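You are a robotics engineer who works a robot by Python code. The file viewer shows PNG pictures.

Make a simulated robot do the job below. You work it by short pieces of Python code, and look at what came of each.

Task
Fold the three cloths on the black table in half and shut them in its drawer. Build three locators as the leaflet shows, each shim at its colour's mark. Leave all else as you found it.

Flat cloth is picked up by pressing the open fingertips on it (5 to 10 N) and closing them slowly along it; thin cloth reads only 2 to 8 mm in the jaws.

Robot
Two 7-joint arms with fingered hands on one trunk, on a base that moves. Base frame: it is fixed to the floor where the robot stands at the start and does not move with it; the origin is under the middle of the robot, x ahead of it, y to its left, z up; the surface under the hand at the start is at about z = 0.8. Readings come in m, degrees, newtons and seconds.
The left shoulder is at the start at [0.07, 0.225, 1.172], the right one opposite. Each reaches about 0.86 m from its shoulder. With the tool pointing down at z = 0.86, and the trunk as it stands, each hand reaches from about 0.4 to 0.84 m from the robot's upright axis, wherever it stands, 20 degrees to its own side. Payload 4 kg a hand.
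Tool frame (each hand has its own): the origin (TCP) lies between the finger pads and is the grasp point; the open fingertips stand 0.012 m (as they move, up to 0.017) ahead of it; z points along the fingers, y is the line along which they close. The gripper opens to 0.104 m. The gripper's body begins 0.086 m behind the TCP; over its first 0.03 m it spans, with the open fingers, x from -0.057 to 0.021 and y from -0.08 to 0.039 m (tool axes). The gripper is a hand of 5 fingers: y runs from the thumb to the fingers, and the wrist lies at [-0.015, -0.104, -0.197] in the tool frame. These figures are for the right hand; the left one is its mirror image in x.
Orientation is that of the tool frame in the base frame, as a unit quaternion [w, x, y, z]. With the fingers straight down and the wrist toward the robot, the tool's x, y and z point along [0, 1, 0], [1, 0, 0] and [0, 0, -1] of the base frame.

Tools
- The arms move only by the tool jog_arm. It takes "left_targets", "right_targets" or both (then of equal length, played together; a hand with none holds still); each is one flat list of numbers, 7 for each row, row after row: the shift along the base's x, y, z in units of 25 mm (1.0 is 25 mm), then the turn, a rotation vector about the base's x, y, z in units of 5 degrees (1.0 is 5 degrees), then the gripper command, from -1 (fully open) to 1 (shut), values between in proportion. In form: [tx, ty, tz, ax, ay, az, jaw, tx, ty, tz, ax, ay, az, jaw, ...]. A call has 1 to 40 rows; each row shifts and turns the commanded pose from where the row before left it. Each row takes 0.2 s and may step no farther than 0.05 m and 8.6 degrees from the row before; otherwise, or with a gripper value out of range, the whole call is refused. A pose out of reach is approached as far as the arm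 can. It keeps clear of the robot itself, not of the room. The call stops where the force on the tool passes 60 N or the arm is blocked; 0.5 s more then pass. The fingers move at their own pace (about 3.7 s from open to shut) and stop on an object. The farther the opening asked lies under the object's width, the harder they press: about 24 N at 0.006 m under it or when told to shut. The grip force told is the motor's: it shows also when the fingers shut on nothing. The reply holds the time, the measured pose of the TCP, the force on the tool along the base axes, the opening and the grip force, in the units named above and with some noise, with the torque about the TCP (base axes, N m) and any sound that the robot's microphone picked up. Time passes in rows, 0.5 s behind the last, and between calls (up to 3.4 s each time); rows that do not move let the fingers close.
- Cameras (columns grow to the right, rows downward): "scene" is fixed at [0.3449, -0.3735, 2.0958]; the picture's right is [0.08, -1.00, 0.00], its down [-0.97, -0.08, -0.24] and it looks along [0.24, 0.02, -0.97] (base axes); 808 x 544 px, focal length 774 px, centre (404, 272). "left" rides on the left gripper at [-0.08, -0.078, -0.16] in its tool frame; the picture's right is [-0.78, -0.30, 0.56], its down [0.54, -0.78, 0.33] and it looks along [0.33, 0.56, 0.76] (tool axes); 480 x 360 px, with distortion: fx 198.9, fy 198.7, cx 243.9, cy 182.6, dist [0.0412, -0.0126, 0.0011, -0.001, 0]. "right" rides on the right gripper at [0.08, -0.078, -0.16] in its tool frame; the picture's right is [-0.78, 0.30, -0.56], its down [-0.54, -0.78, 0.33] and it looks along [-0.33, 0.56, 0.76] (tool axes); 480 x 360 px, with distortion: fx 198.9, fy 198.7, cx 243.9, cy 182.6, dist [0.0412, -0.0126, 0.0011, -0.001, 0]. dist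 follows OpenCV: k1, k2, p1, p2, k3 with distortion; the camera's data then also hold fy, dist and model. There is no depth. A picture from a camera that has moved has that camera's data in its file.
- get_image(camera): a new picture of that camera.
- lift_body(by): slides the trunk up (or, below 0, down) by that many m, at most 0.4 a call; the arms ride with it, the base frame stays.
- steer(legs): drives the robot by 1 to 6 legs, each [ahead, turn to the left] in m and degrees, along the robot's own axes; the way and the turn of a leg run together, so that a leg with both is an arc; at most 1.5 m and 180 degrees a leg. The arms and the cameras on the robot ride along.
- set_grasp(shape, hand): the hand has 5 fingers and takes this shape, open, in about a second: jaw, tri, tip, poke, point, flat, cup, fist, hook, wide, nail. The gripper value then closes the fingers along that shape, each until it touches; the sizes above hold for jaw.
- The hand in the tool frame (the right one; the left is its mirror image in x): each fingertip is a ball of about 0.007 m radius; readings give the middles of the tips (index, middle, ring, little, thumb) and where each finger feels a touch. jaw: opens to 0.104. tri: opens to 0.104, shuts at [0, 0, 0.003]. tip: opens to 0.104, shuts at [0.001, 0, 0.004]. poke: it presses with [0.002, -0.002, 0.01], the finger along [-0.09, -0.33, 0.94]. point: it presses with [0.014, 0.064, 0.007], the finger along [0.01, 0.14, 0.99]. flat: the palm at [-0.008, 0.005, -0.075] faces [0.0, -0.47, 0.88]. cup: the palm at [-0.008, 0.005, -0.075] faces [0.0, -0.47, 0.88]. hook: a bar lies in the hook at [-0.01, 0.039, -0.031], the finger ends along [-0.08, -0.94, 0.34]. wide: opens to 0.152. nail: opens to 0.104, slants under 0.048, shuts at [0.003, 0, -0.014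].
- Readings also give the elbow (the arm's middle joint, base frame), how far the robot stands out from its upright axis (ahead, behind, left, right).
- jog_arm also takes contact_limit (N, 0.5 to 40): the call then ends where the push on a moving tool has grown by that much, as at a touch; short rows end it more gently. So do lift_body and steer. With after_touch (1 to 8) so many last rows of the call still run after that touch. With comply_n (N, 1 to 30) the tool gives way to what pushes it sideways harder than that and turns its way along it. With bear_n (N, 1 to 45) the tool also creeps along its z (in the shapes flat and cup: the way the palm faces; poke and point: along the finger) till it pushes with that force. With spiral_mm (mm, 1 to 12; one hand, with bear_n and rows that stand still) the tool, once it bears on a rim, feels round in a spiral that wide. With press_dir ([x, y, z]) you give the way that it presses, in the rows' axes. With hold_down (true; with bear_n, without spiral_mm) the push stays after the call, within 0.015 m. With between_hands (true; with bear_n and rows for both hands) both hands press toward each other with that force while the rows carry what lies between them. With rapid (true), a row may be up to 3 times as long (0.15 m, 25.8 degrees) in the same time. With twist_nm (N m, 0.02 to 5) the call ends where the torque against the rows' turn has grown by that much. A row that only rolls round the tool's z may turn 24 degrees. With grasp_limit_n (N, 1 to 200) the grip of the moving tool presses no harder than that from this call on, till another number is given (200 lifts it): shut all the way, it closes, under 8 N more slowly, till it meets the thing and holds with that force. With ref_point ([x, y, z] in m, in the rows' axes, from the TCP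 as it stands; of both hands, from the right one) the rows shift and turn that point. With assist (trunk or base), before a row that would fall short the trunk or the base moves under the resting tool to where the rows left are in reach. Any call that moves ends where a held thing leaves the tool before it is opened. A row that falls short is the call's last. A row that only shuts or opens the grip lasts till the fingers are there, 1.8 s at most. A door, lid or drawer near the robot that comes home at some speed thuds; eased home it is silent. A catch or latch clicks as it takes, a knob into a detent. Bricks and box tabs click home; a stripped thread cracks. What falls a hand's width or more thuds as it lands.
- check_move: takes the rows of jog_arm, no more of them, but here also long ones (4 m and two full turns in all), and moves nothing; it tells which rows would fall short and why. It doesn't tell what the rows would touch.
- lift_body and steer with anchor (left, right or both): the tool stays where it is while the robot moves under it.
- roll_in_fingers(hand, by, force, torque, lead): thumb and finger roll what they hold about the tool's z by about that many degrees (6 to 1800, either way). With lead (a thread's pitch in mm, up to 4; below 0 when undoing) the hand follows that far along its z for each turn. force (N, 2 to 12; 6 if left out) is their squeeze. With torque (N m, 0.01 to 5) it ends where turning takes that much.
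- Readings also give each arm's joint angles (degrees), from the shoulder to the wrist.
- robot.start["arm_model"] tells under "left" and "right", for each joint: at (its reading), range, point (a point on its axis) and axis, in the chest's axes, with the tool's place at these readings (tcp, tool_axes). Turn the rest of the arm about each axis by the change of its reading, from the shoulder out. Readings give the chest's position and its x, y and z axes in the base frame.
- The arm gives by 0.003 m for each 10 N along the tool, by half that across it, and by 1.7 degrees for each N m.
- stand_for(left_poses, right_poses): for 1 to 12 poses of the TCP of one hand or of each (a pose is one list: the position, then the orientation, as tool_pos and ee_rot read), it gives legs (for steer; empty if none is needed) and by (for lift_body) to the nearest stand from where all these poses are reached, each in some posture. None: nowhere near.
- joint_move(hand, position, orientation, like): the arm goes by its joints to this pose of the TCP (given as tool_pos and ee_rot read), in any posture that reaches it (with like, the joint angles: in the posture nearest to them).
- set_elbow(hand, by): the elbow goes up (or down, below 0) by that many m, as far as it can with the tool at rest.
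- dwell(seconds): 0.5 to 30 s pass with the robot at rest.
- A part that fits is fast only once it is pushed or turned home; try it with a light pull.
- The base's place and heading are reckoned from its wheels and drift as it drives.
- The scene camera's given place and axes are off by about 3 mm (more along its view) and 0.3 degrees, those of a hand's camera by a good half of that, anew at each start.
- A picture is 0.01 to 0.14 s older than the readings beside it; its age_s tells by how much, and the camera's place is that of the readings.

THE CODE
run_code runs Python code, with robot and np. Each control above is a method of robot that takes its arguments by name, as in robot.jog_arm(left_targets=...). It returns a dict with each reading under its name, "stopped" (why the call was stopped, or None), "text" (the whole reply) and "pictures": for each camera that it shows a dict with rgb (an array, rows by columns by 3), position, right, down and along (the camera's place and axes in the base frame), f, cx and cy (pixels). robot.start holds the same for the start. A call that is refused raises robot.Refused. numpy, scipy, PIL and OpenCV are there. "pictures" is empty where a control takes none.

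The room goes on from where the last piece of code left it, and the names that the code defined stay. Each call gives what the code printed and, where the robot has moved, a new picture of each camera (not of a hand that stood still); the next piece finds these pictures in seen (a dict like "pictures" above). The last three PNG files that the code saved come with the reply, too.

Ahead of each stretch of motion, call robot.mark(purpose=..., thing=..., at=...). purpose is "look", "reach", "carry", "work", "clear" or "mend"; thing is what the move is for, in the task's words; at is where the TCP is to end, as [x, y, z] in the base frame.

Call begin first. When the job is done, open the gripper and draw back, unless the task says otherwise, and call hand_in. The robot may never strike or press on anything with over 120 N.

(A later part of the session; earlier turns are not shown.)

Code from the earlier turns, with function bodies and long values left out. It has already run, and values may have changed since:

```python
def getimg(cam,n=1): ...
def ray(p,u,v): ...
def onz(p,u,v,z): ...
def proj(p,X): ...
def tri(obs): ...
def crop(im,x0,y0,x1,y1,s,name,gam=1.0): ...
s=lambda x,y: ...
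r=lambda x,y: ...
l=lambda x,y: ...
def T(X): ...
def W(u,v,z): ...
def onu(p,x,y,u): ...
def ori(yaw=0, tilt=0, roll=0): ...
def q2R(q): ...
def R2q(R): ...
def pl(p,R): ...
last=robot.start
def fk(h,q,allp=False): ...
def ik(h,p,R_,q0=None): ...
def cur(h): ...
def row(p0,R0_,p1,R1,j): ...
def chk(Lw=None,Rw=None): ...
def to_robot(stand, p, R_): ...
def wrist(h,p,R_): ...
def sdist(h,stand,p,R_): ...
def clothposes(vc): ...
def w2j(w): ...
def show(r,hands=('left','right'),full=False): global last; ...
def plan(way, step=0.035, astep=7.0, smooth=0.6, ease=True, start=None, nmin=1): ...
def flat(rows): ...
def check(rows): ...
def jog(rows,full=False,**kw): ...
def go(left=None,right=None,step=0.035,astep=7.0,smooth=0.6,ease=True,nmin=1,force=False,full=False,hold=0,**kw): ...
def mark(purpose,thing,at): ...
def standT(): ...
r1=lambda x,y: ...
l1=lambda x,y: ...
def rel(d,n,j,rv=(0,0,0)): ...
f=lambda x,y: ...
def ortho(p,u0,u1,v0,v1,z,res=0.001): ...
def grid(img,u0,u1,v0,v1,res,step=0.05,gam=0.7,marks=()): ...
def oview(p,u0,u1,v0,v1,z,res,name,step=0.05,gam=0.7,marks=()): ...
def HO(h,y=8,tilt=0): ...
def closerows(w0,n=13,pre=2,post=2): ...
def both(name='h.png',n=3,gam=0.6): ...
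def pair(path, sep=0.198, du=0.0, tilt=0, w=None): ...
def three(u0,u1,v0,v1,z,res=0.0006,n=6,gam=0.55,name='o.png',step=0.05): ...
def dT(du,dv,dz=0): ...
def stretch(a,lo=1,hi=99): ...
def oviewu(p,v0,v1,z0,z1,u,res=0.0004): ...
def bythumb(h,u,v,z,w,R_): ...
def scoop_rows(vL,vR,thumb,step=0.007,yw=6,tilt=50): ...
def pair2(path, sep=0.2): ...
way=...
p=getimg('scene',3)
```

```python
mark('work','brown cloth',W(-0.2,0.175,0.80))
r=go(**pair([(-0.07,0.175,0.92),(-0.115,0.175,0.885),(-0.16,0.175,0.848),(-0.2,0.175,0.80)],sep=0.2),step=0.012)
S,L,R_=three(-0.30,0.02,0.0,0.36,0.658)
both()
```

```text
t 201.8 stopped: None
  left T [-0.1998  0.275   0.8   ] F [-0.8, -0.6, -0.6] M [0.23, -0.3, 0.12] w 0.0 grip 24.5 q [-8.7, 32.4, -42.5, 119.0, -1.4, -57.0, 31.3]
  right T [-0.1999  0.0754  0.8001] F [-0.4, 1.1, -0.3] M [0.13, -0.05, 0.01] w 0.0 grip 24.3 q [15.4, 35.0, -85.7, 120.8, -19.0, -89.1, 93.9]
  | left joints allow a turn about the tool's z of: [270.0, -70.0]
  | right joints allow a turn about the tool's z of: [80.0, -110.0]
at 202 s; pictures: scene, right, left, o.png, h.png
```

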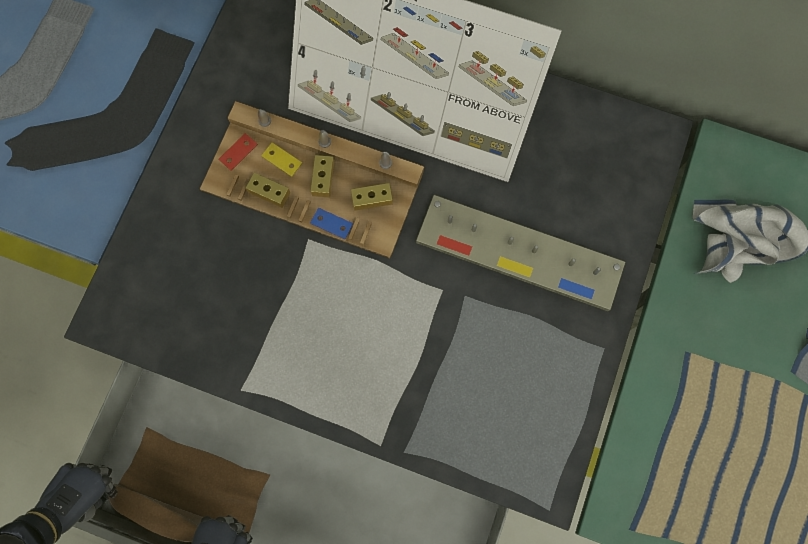

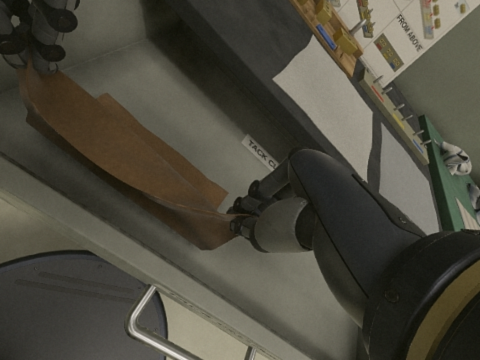

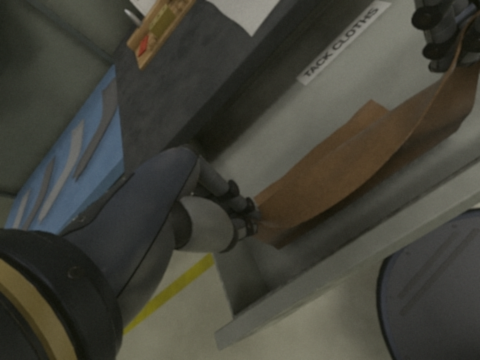

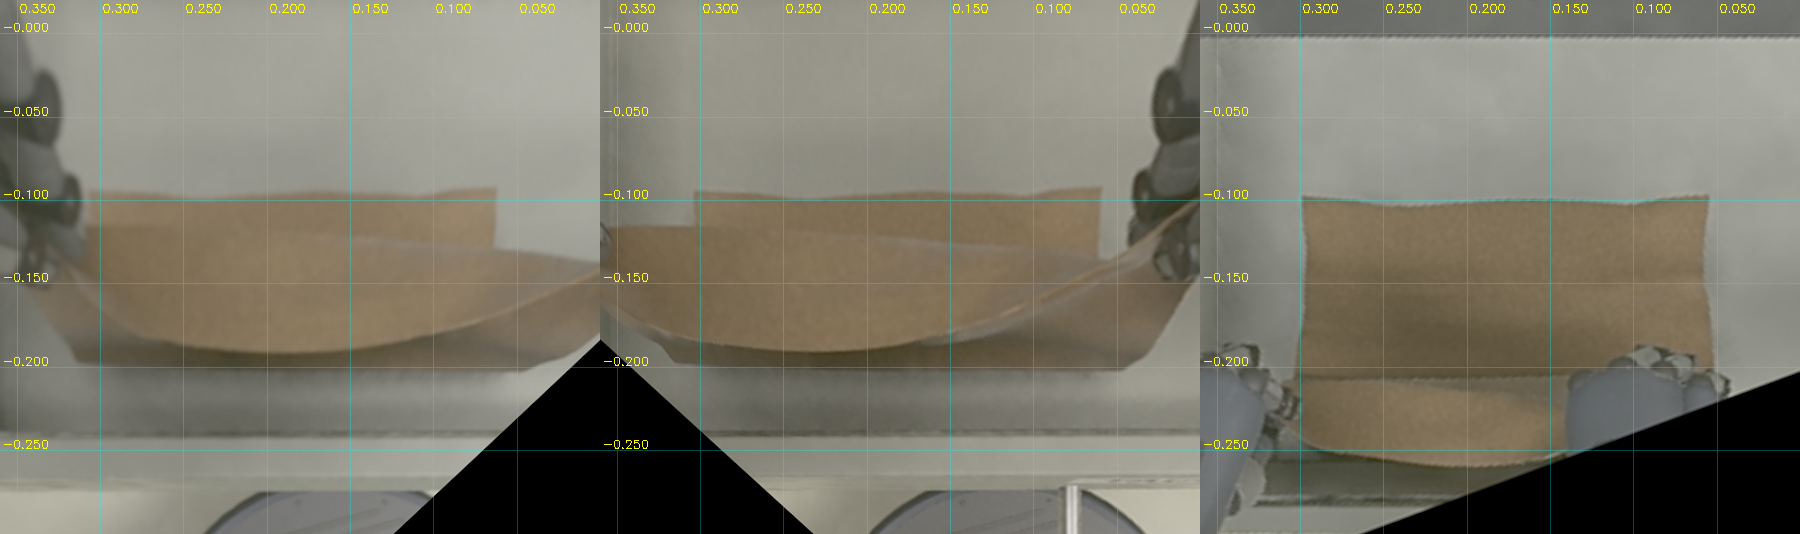

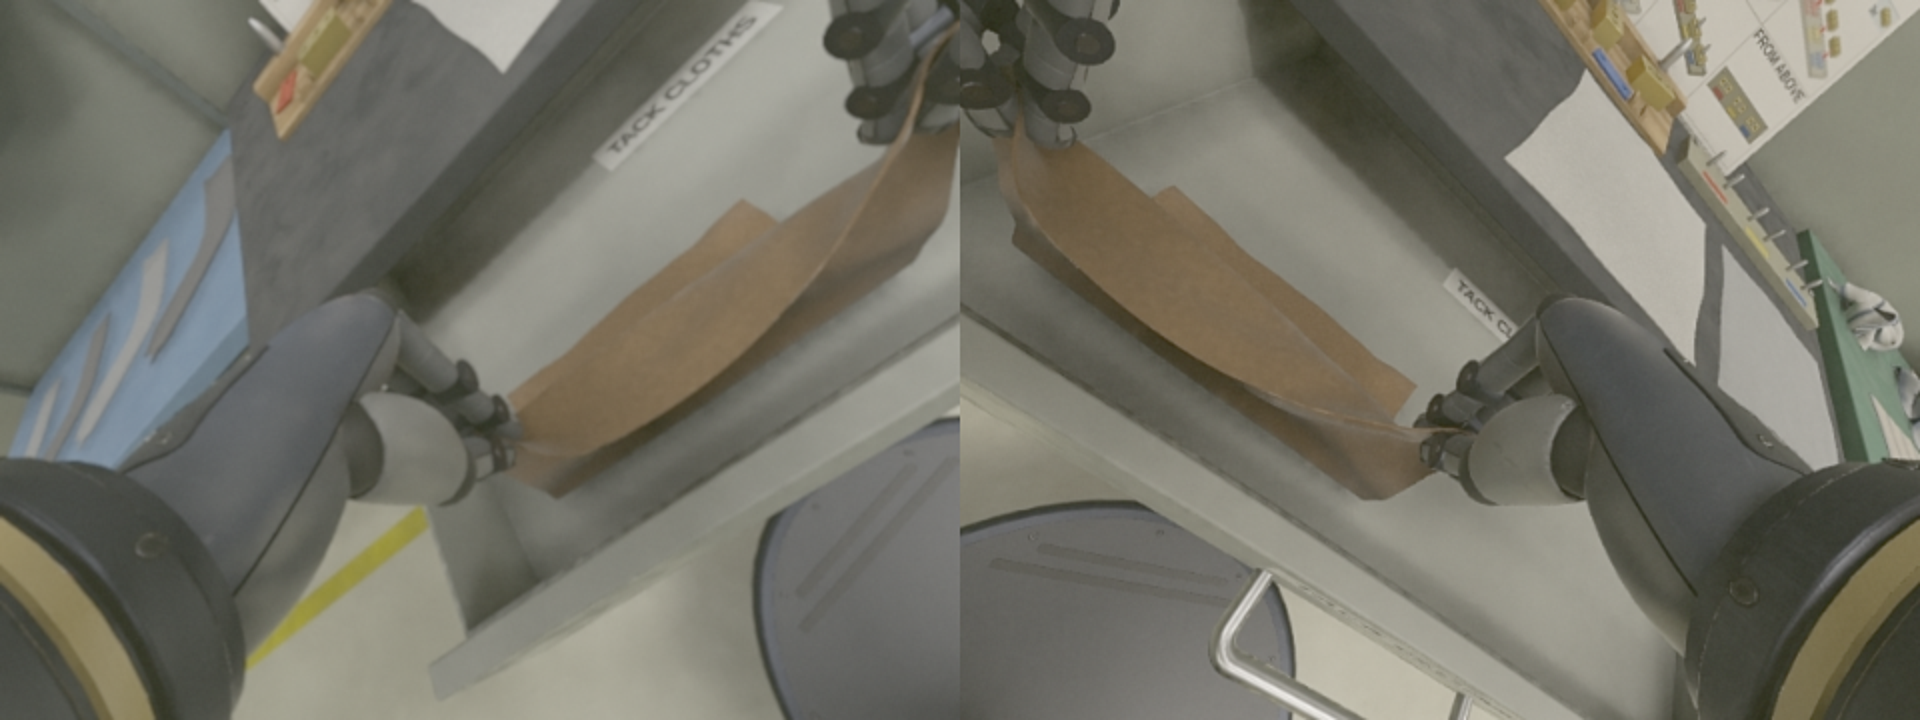

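```python
for t in (-10,-15,-20,-25):
    w=pair2([(-0.19,0.18,0.77,-3,6),(-0.16,0.183,0.735,t*0.6,5),(-0.112,0.183,0.68,t,5)],sep=0.212)
    print(t,check(plan(w,0.012,7,0.6,True))[:300])
mark('work','brown cloth',W(-0.112,0.183,0.68))
r=go(**pair2([(-0.19,0.18,0.772,0,6)],sep=0.212),step=0.007,hold=2)
S,L,R_=three(-0.30,0.02,0.0,0.36,0.75)
both()
```

```text
-10 every row is in reach
-15 every row is in reach
-20 every row is in reach
-25 every row is in reach
t 203.7 stopped: None
  left T [-0.1899  0.2853  0.7724] F [-1.1, -2.6, 0.4] M [0.16, 0.08, 0.02] w 0.0 grip 23.7 q [-8.5, 31.1, -41.6, 112.8, -2.2, -51.9, 32.1]
  right T [-0.1898  0.0748  0.7724] F [-0.4, 4.0, 0.4] M [-0.18, 0.04, 0.0] w 0.0 grip 23.9 q [14.3, 33.8, -84.5, 114.8, -19.7, -85.5, 96.8]
  | left_mean force: [-1.18, -2.61, 0.41]
  | right_mean force: [-0.48, 3.81, 0.43]
  | left joints allow a turn about the tool's z of: [270.0, -70.0]
  | right joints allow a turn about the tool's z of: [80.0, -110.0]
at 204 s; pictures: scene, right, left, o.png, h.png
```

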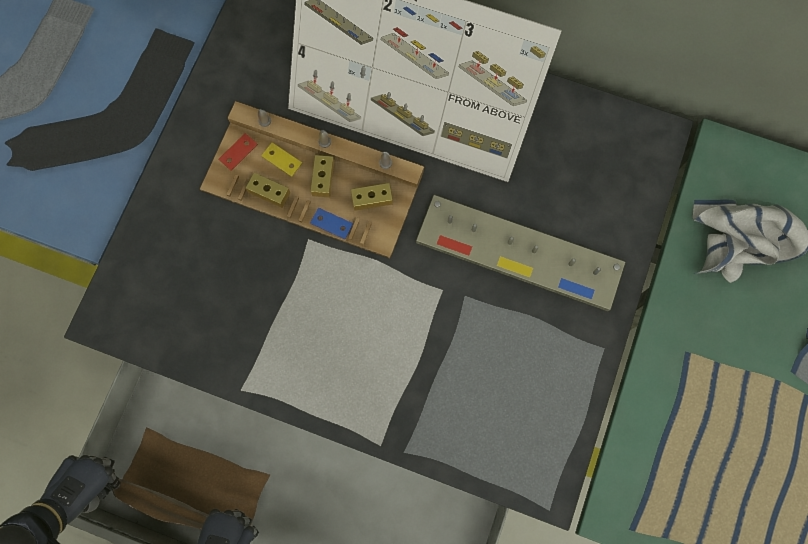

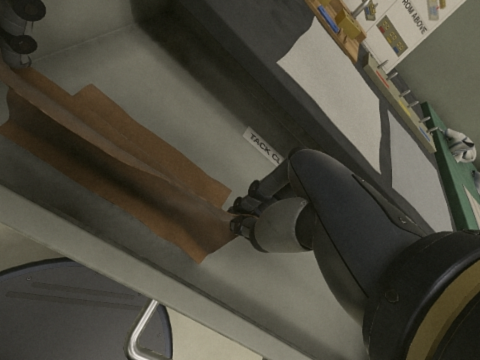

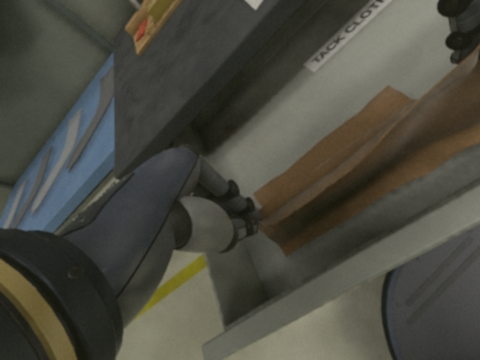

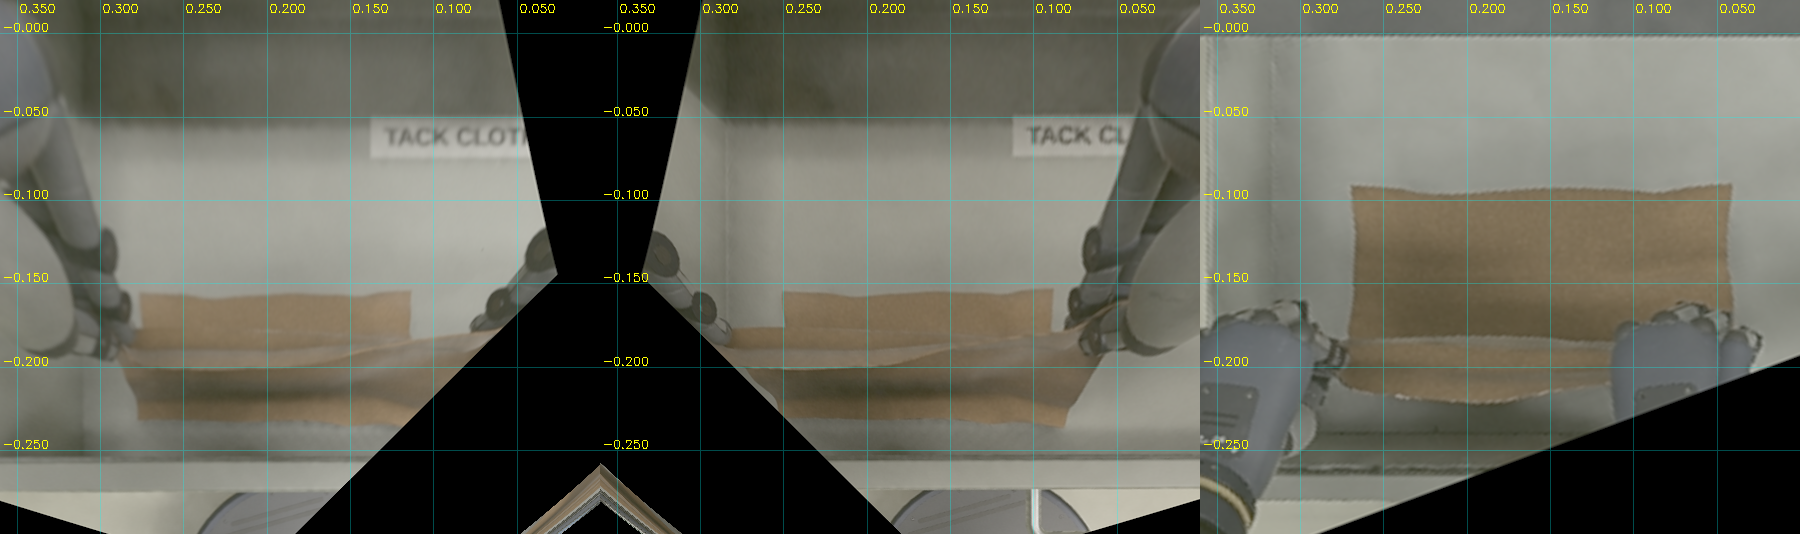

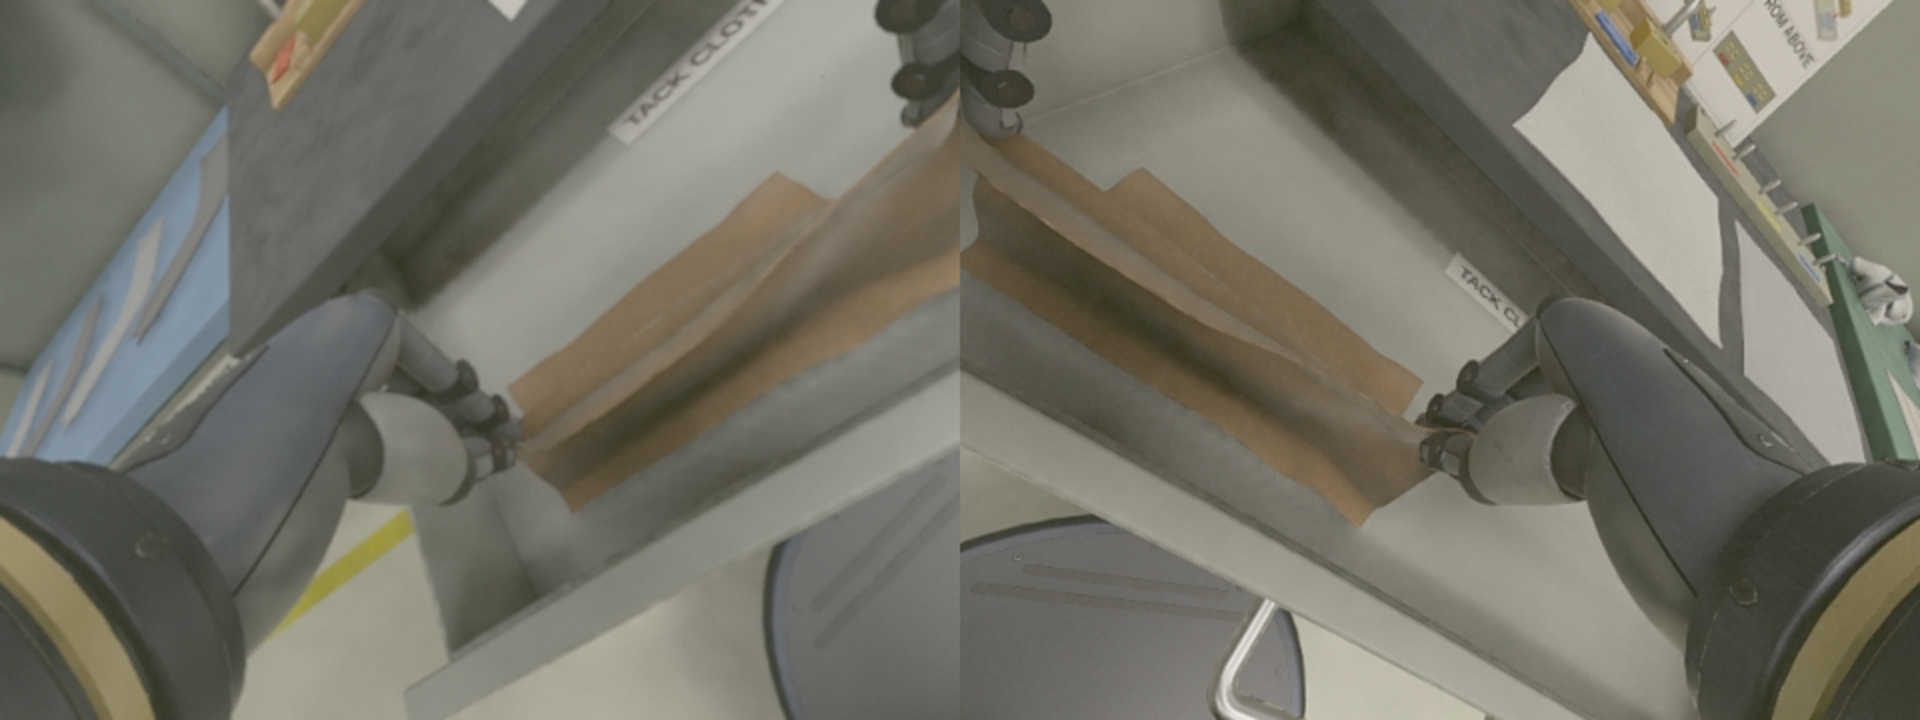

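```python
r=go(**pair2([(-0.163,0.183,0.738,-11,6),(-0.128,0.184,0.70,-20,6)],sep=0.212),step=0.010,astep=3,hold=1)
S,L,R_=three(-0.30,0.02,0.0,0.36,0.66)
both()
```

```text
t 206.5 stopped: None
  left T [-0.1285  0.2898  0.6997] F [-0.3, -3.4, -0.5] M [0.13, 0.1, 0.34] w 0.0 grip 23.9 q [12.7, 18.3, -46.3, 82.8, 15.9, -63.5, 21.4]
  right T [-0.1283  0.0787  0.6997] F [0.2, 3.7, -0.3] M [0.03, -0.04, 0.06] w 0.0 grip 23.9 q [23.8, 30.1, -77.0, 92.8, 13.6, -68.3, 81.9]
  | left joints allow a turn about the tool's z of: [100.0, -70.0]
  | right joints allow a turn about the tool's z of: [140.0, -60.0]
at 207 s; pictures: scene, right, left, o.png, h.png
```

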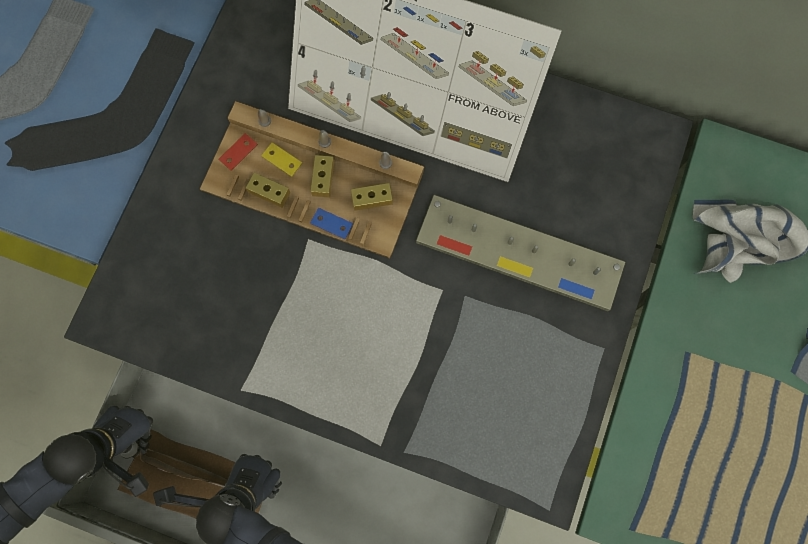

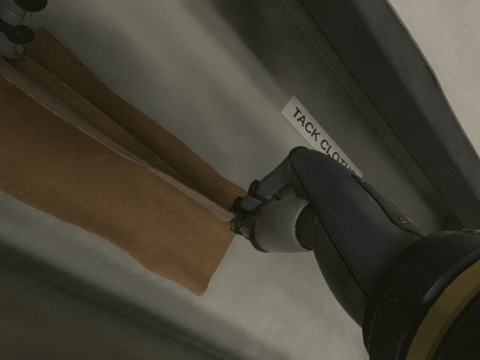

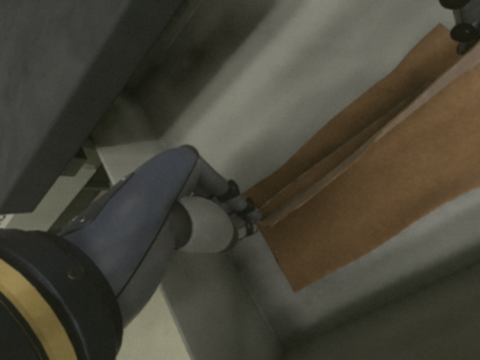

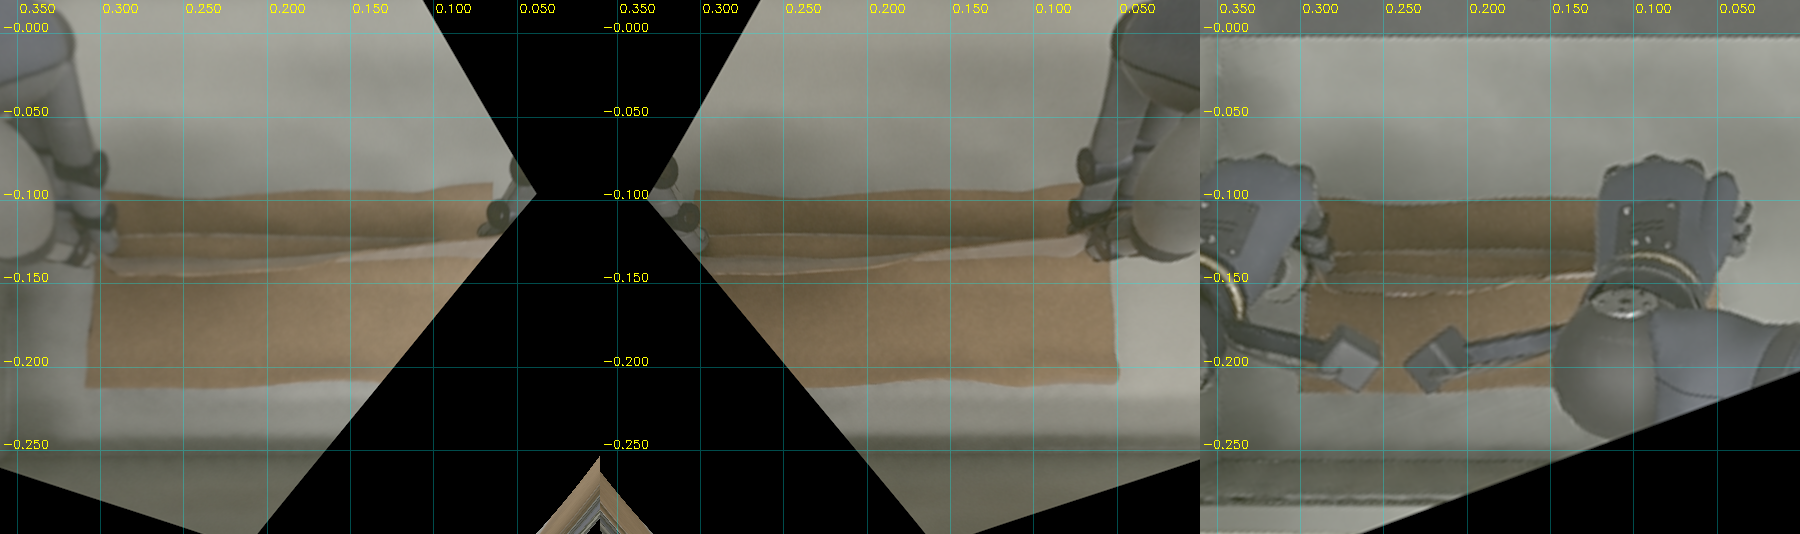

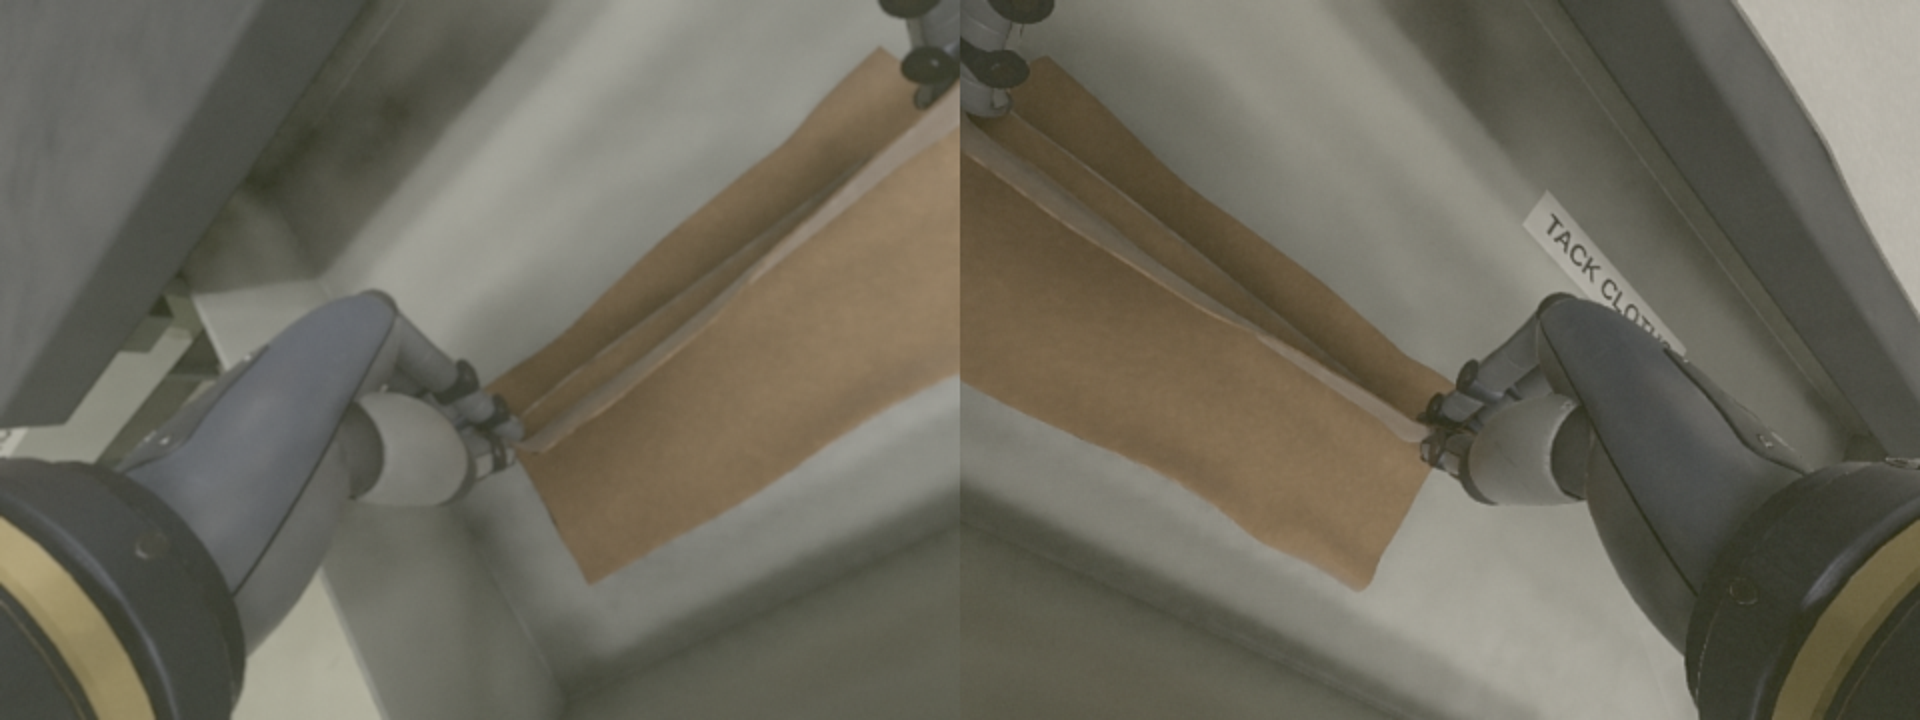

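```python
mark('mend','brown cloth',W(-0.226,0.184,0.779))
w=pair2([(-0.16,0.184,0.747,-16,6),(-0.195,0.184,0.792,-12,6),(-0.213,0.184,0.797,-10,6),(-0.228,0.184,0.779,-10,6)],sep=0.212)
r=go(**w,step=0.012,astep=3,hold=1,smooth=0.4)
S,L,R_=three(-0.30,0.02,0.0,0.36,0.66)
both()
```

```text
t 210.0 stopped: None
  left T [-0.2273  0.2903  0.7792] F [-0.5, -4.1, 0.3] M [0.4, 0.04, 0.29] w 0.0 grip 24.1 q [-6.9, 33.6, -43.2, 117.1, 5.1, -64.3, 31.4]
  right T [-0.2277  0.0776  0.779 ] F [0.7, 4.6, -0.2] M [-0.26, 0.07, 0.0] w 0.0 grip 24.4 q [15.6, 33.1, -84.5, 118.3, -8.1, -88.7, 94.5]
  | left joints allow a turn about the tool's z of: [240.0, -90.0]
  | right joints allow a turn about the tool's z of: [70.0, -100.0]
at 211 s; pictures: scene, right, left, o.png, h.png
```

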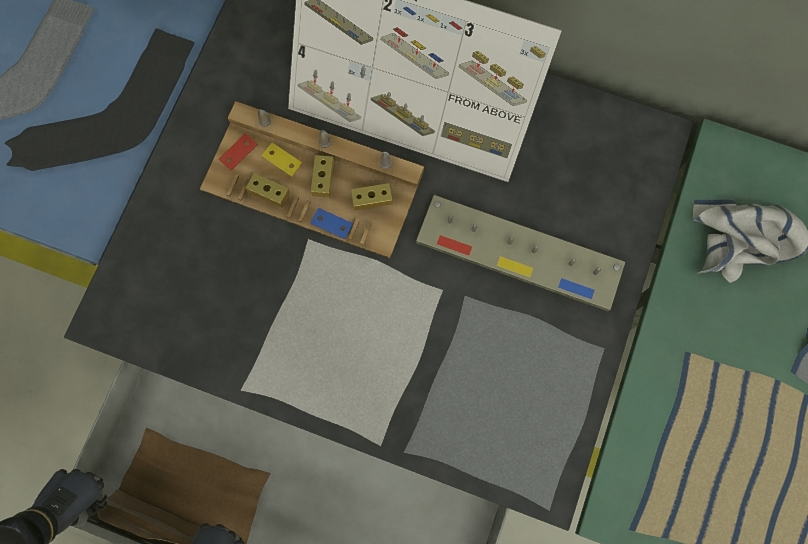

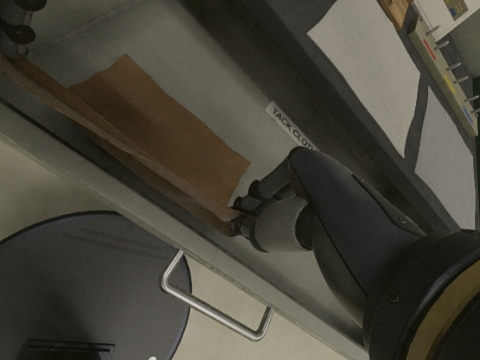

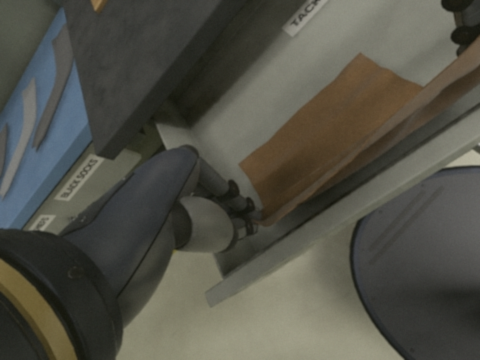

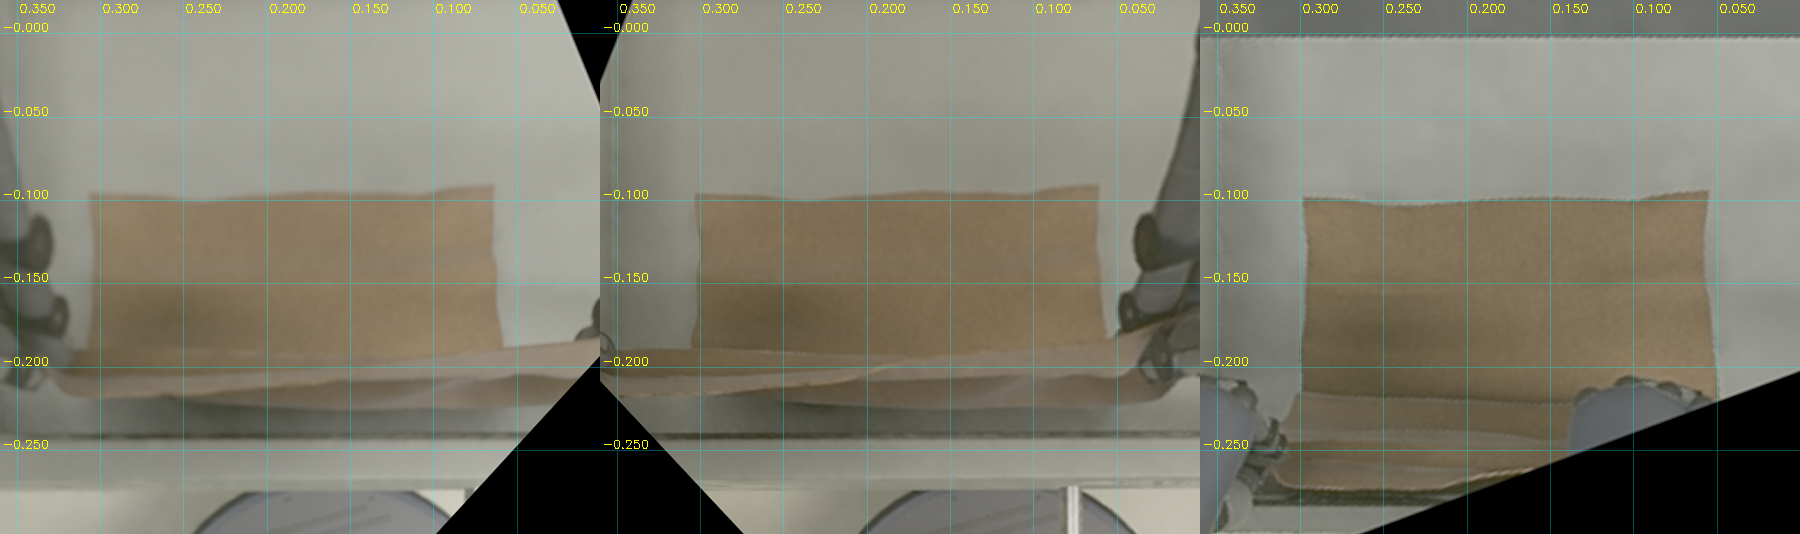

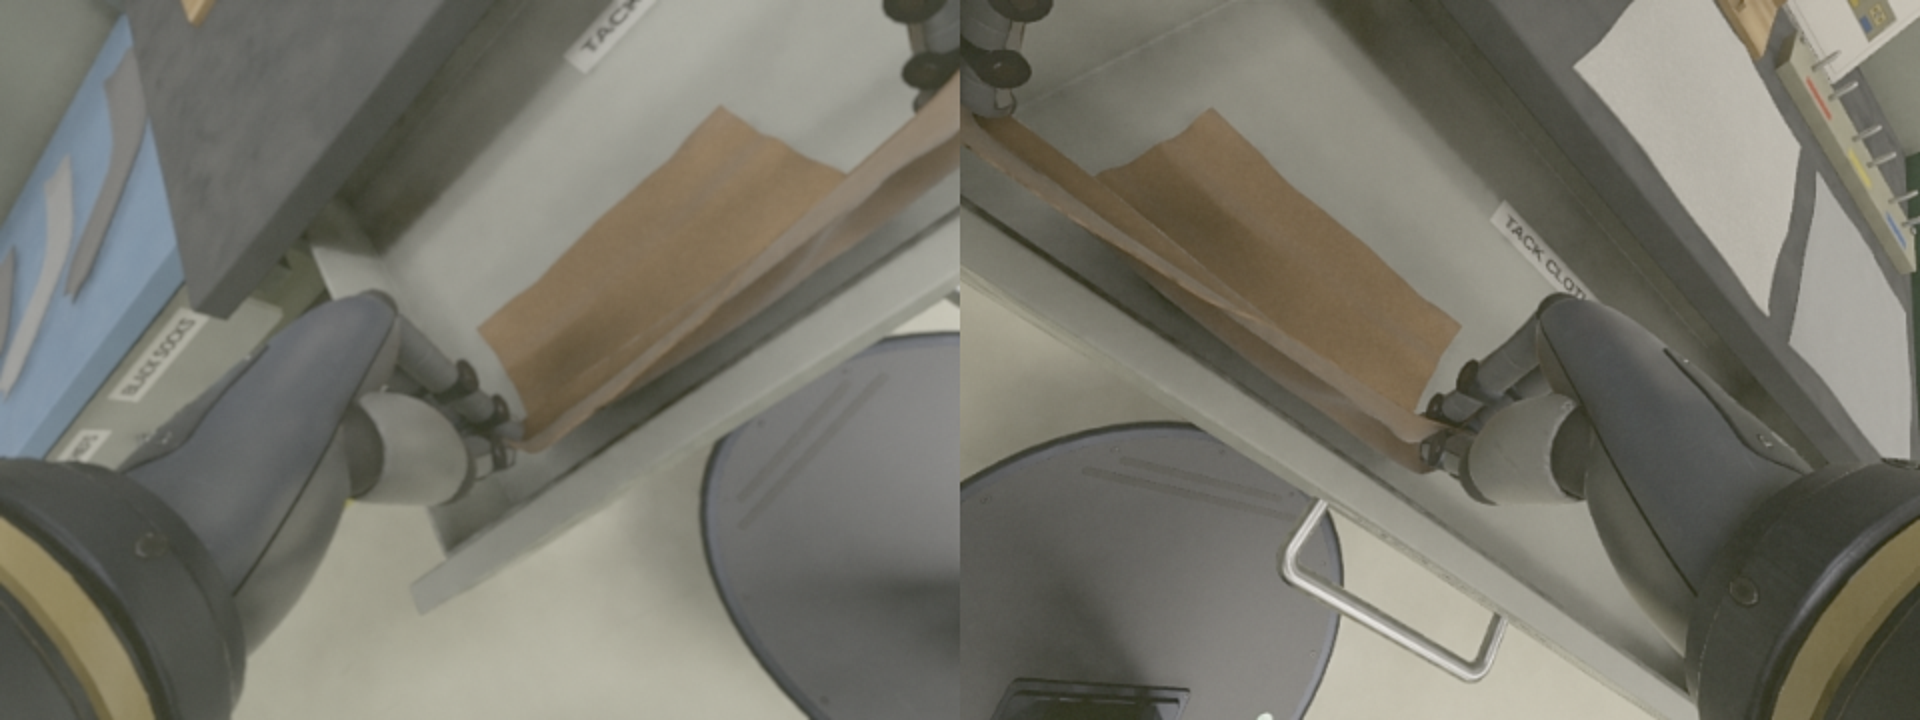

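```python
mark('work','brown cloth',W(-0.12,0.184,0.68))
w=pair2([(-0.232,0.184,0.764,-10,6),(-0.215,0.184,0.748,-12,6),(-0.18,0.184,0.728,-16,6)],sep=0.212)
r=go(**w,step=0.010,astep=3,hold=1,smooth=0.4)
S,L,R_=three(-0.30,0.02,0.0,0.36,0.66)
both()
```

```text
t 213.0 stopped: None
  left T [-0.18    0.2898  0.7275] F [-0.8, -3.2, -1.0] M [0.1, 0.03, 0.09] w 0.0 grip 24.4 q [3.8, 26.1, -46.1, 99.3, 11.6, -63.8, 26.2]
  right T [-0.1798  0.0775  0.7283] F [1.1, 3.3, 0.5] M [0.0, 0.12, -0.16] w 0.0 grip 23.9 q [19.7, 32.4, -80.6, 105.1, 3.5, -76.3, 90.1]
  | left joints allow a turn about the tool's z of: [200.0, -90.0]
  | right joints allow a turn about the tool's z of: [100.0, -90.0]
at 213 s; pictures: scene, right, left, o.png, h.png
```

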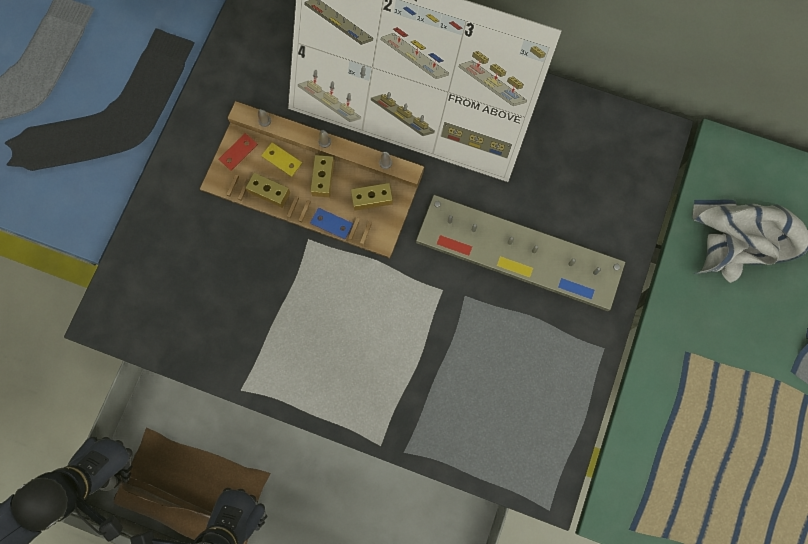

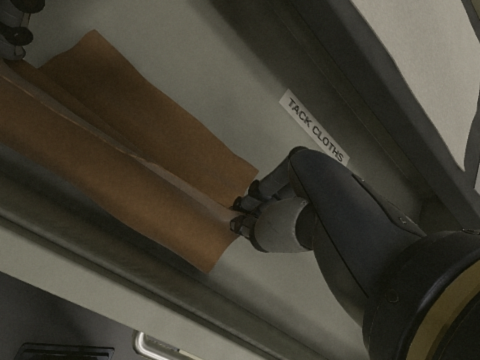

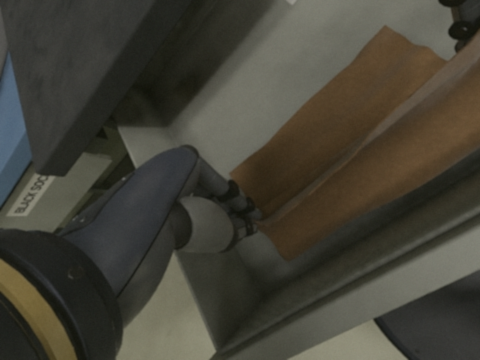

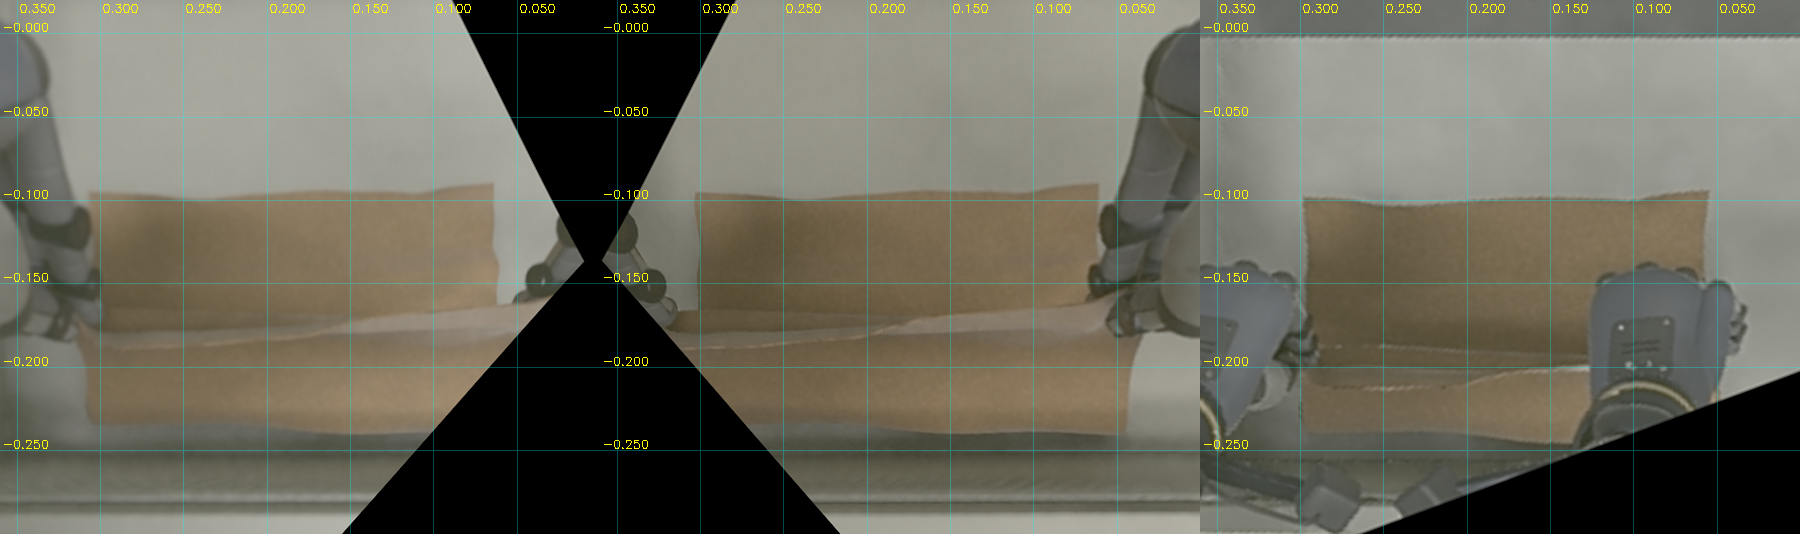

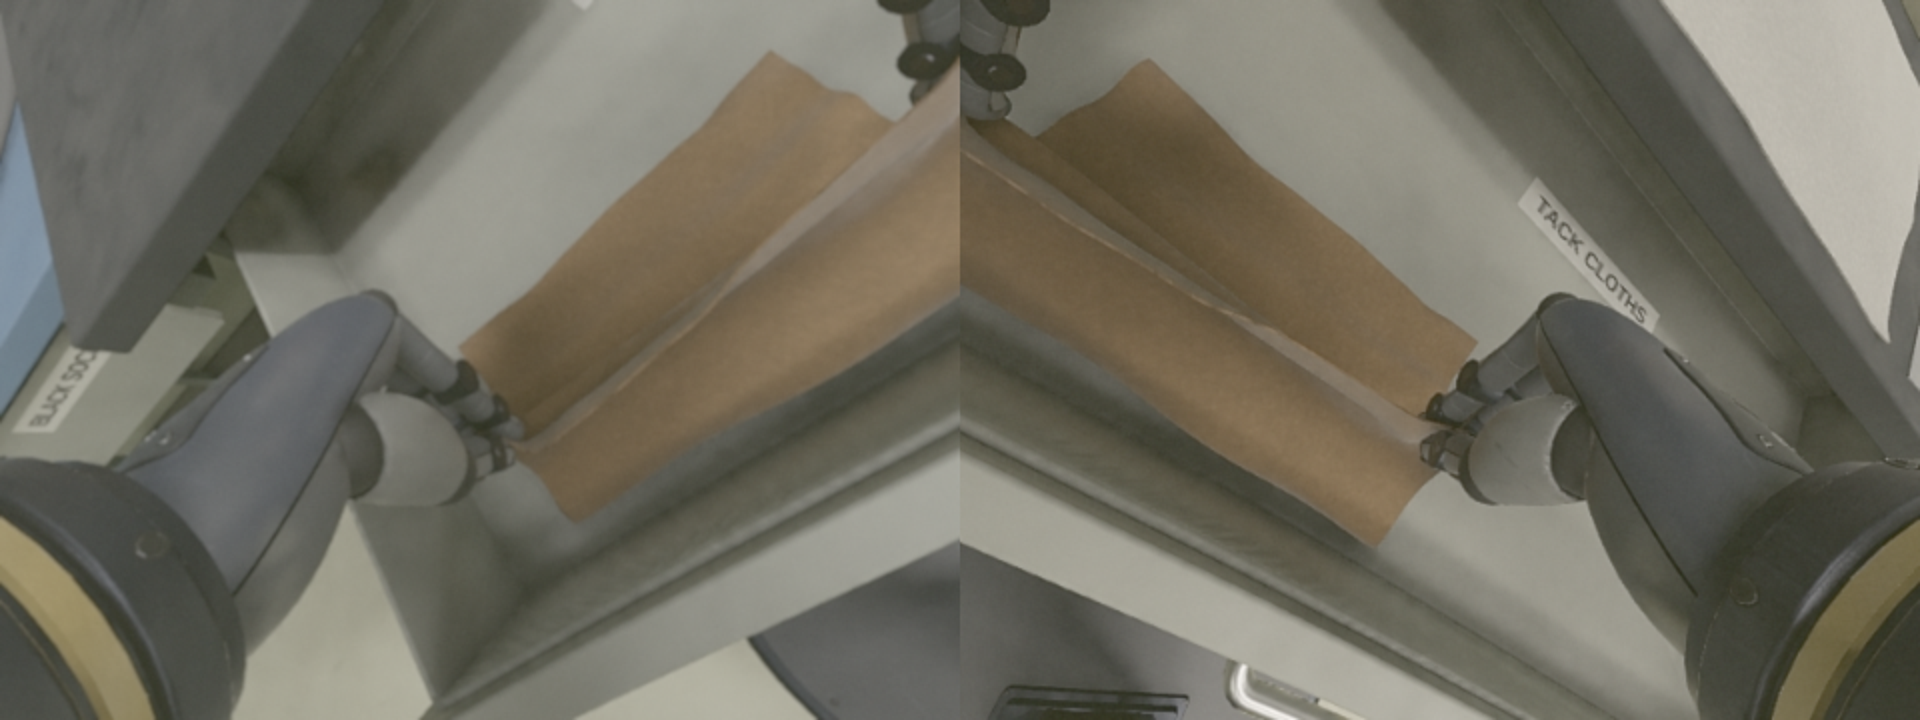

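```python
w=pair2([(-0.148,0.184,0.708,-21,6),(-0.121,0.184,0.682,-25,6)],sep=0.209)
r=go(**w,step=0.010,astep=3,hold=1,smooth=0.4)
S,L,R_=three(-0.30,0.02,0.0,0.36,0.665)
both()
```

```text
t 215.7 stopped: None
  left T [-0.1213  0.2888  0.6823] F [-0.2, -1.8, -0.7] M [0.16, -0.09, 0.17] w 0.0 grip 23.6 q [16.5, 14.7, -47.1, 74.1, 18.3, -64.5, 19.2]
  right T [-0.1212  0.0792  0.6819] F [-1.4, 1.8, 1.5] M [-0.24, -0.13, 0.2] w 0.0 grip 23.6 q [26.3, 28.1, -77.6, 85.7, 21.7, -65.0, 77.6]
  | left joints allow a turn about the tool's z of: [80.0, -70.0]
  | right joints allow a turn about the tool's z of: [100.0, -50.0]
at 216 s; pictures: scene, right, left, o.png, h.png
```

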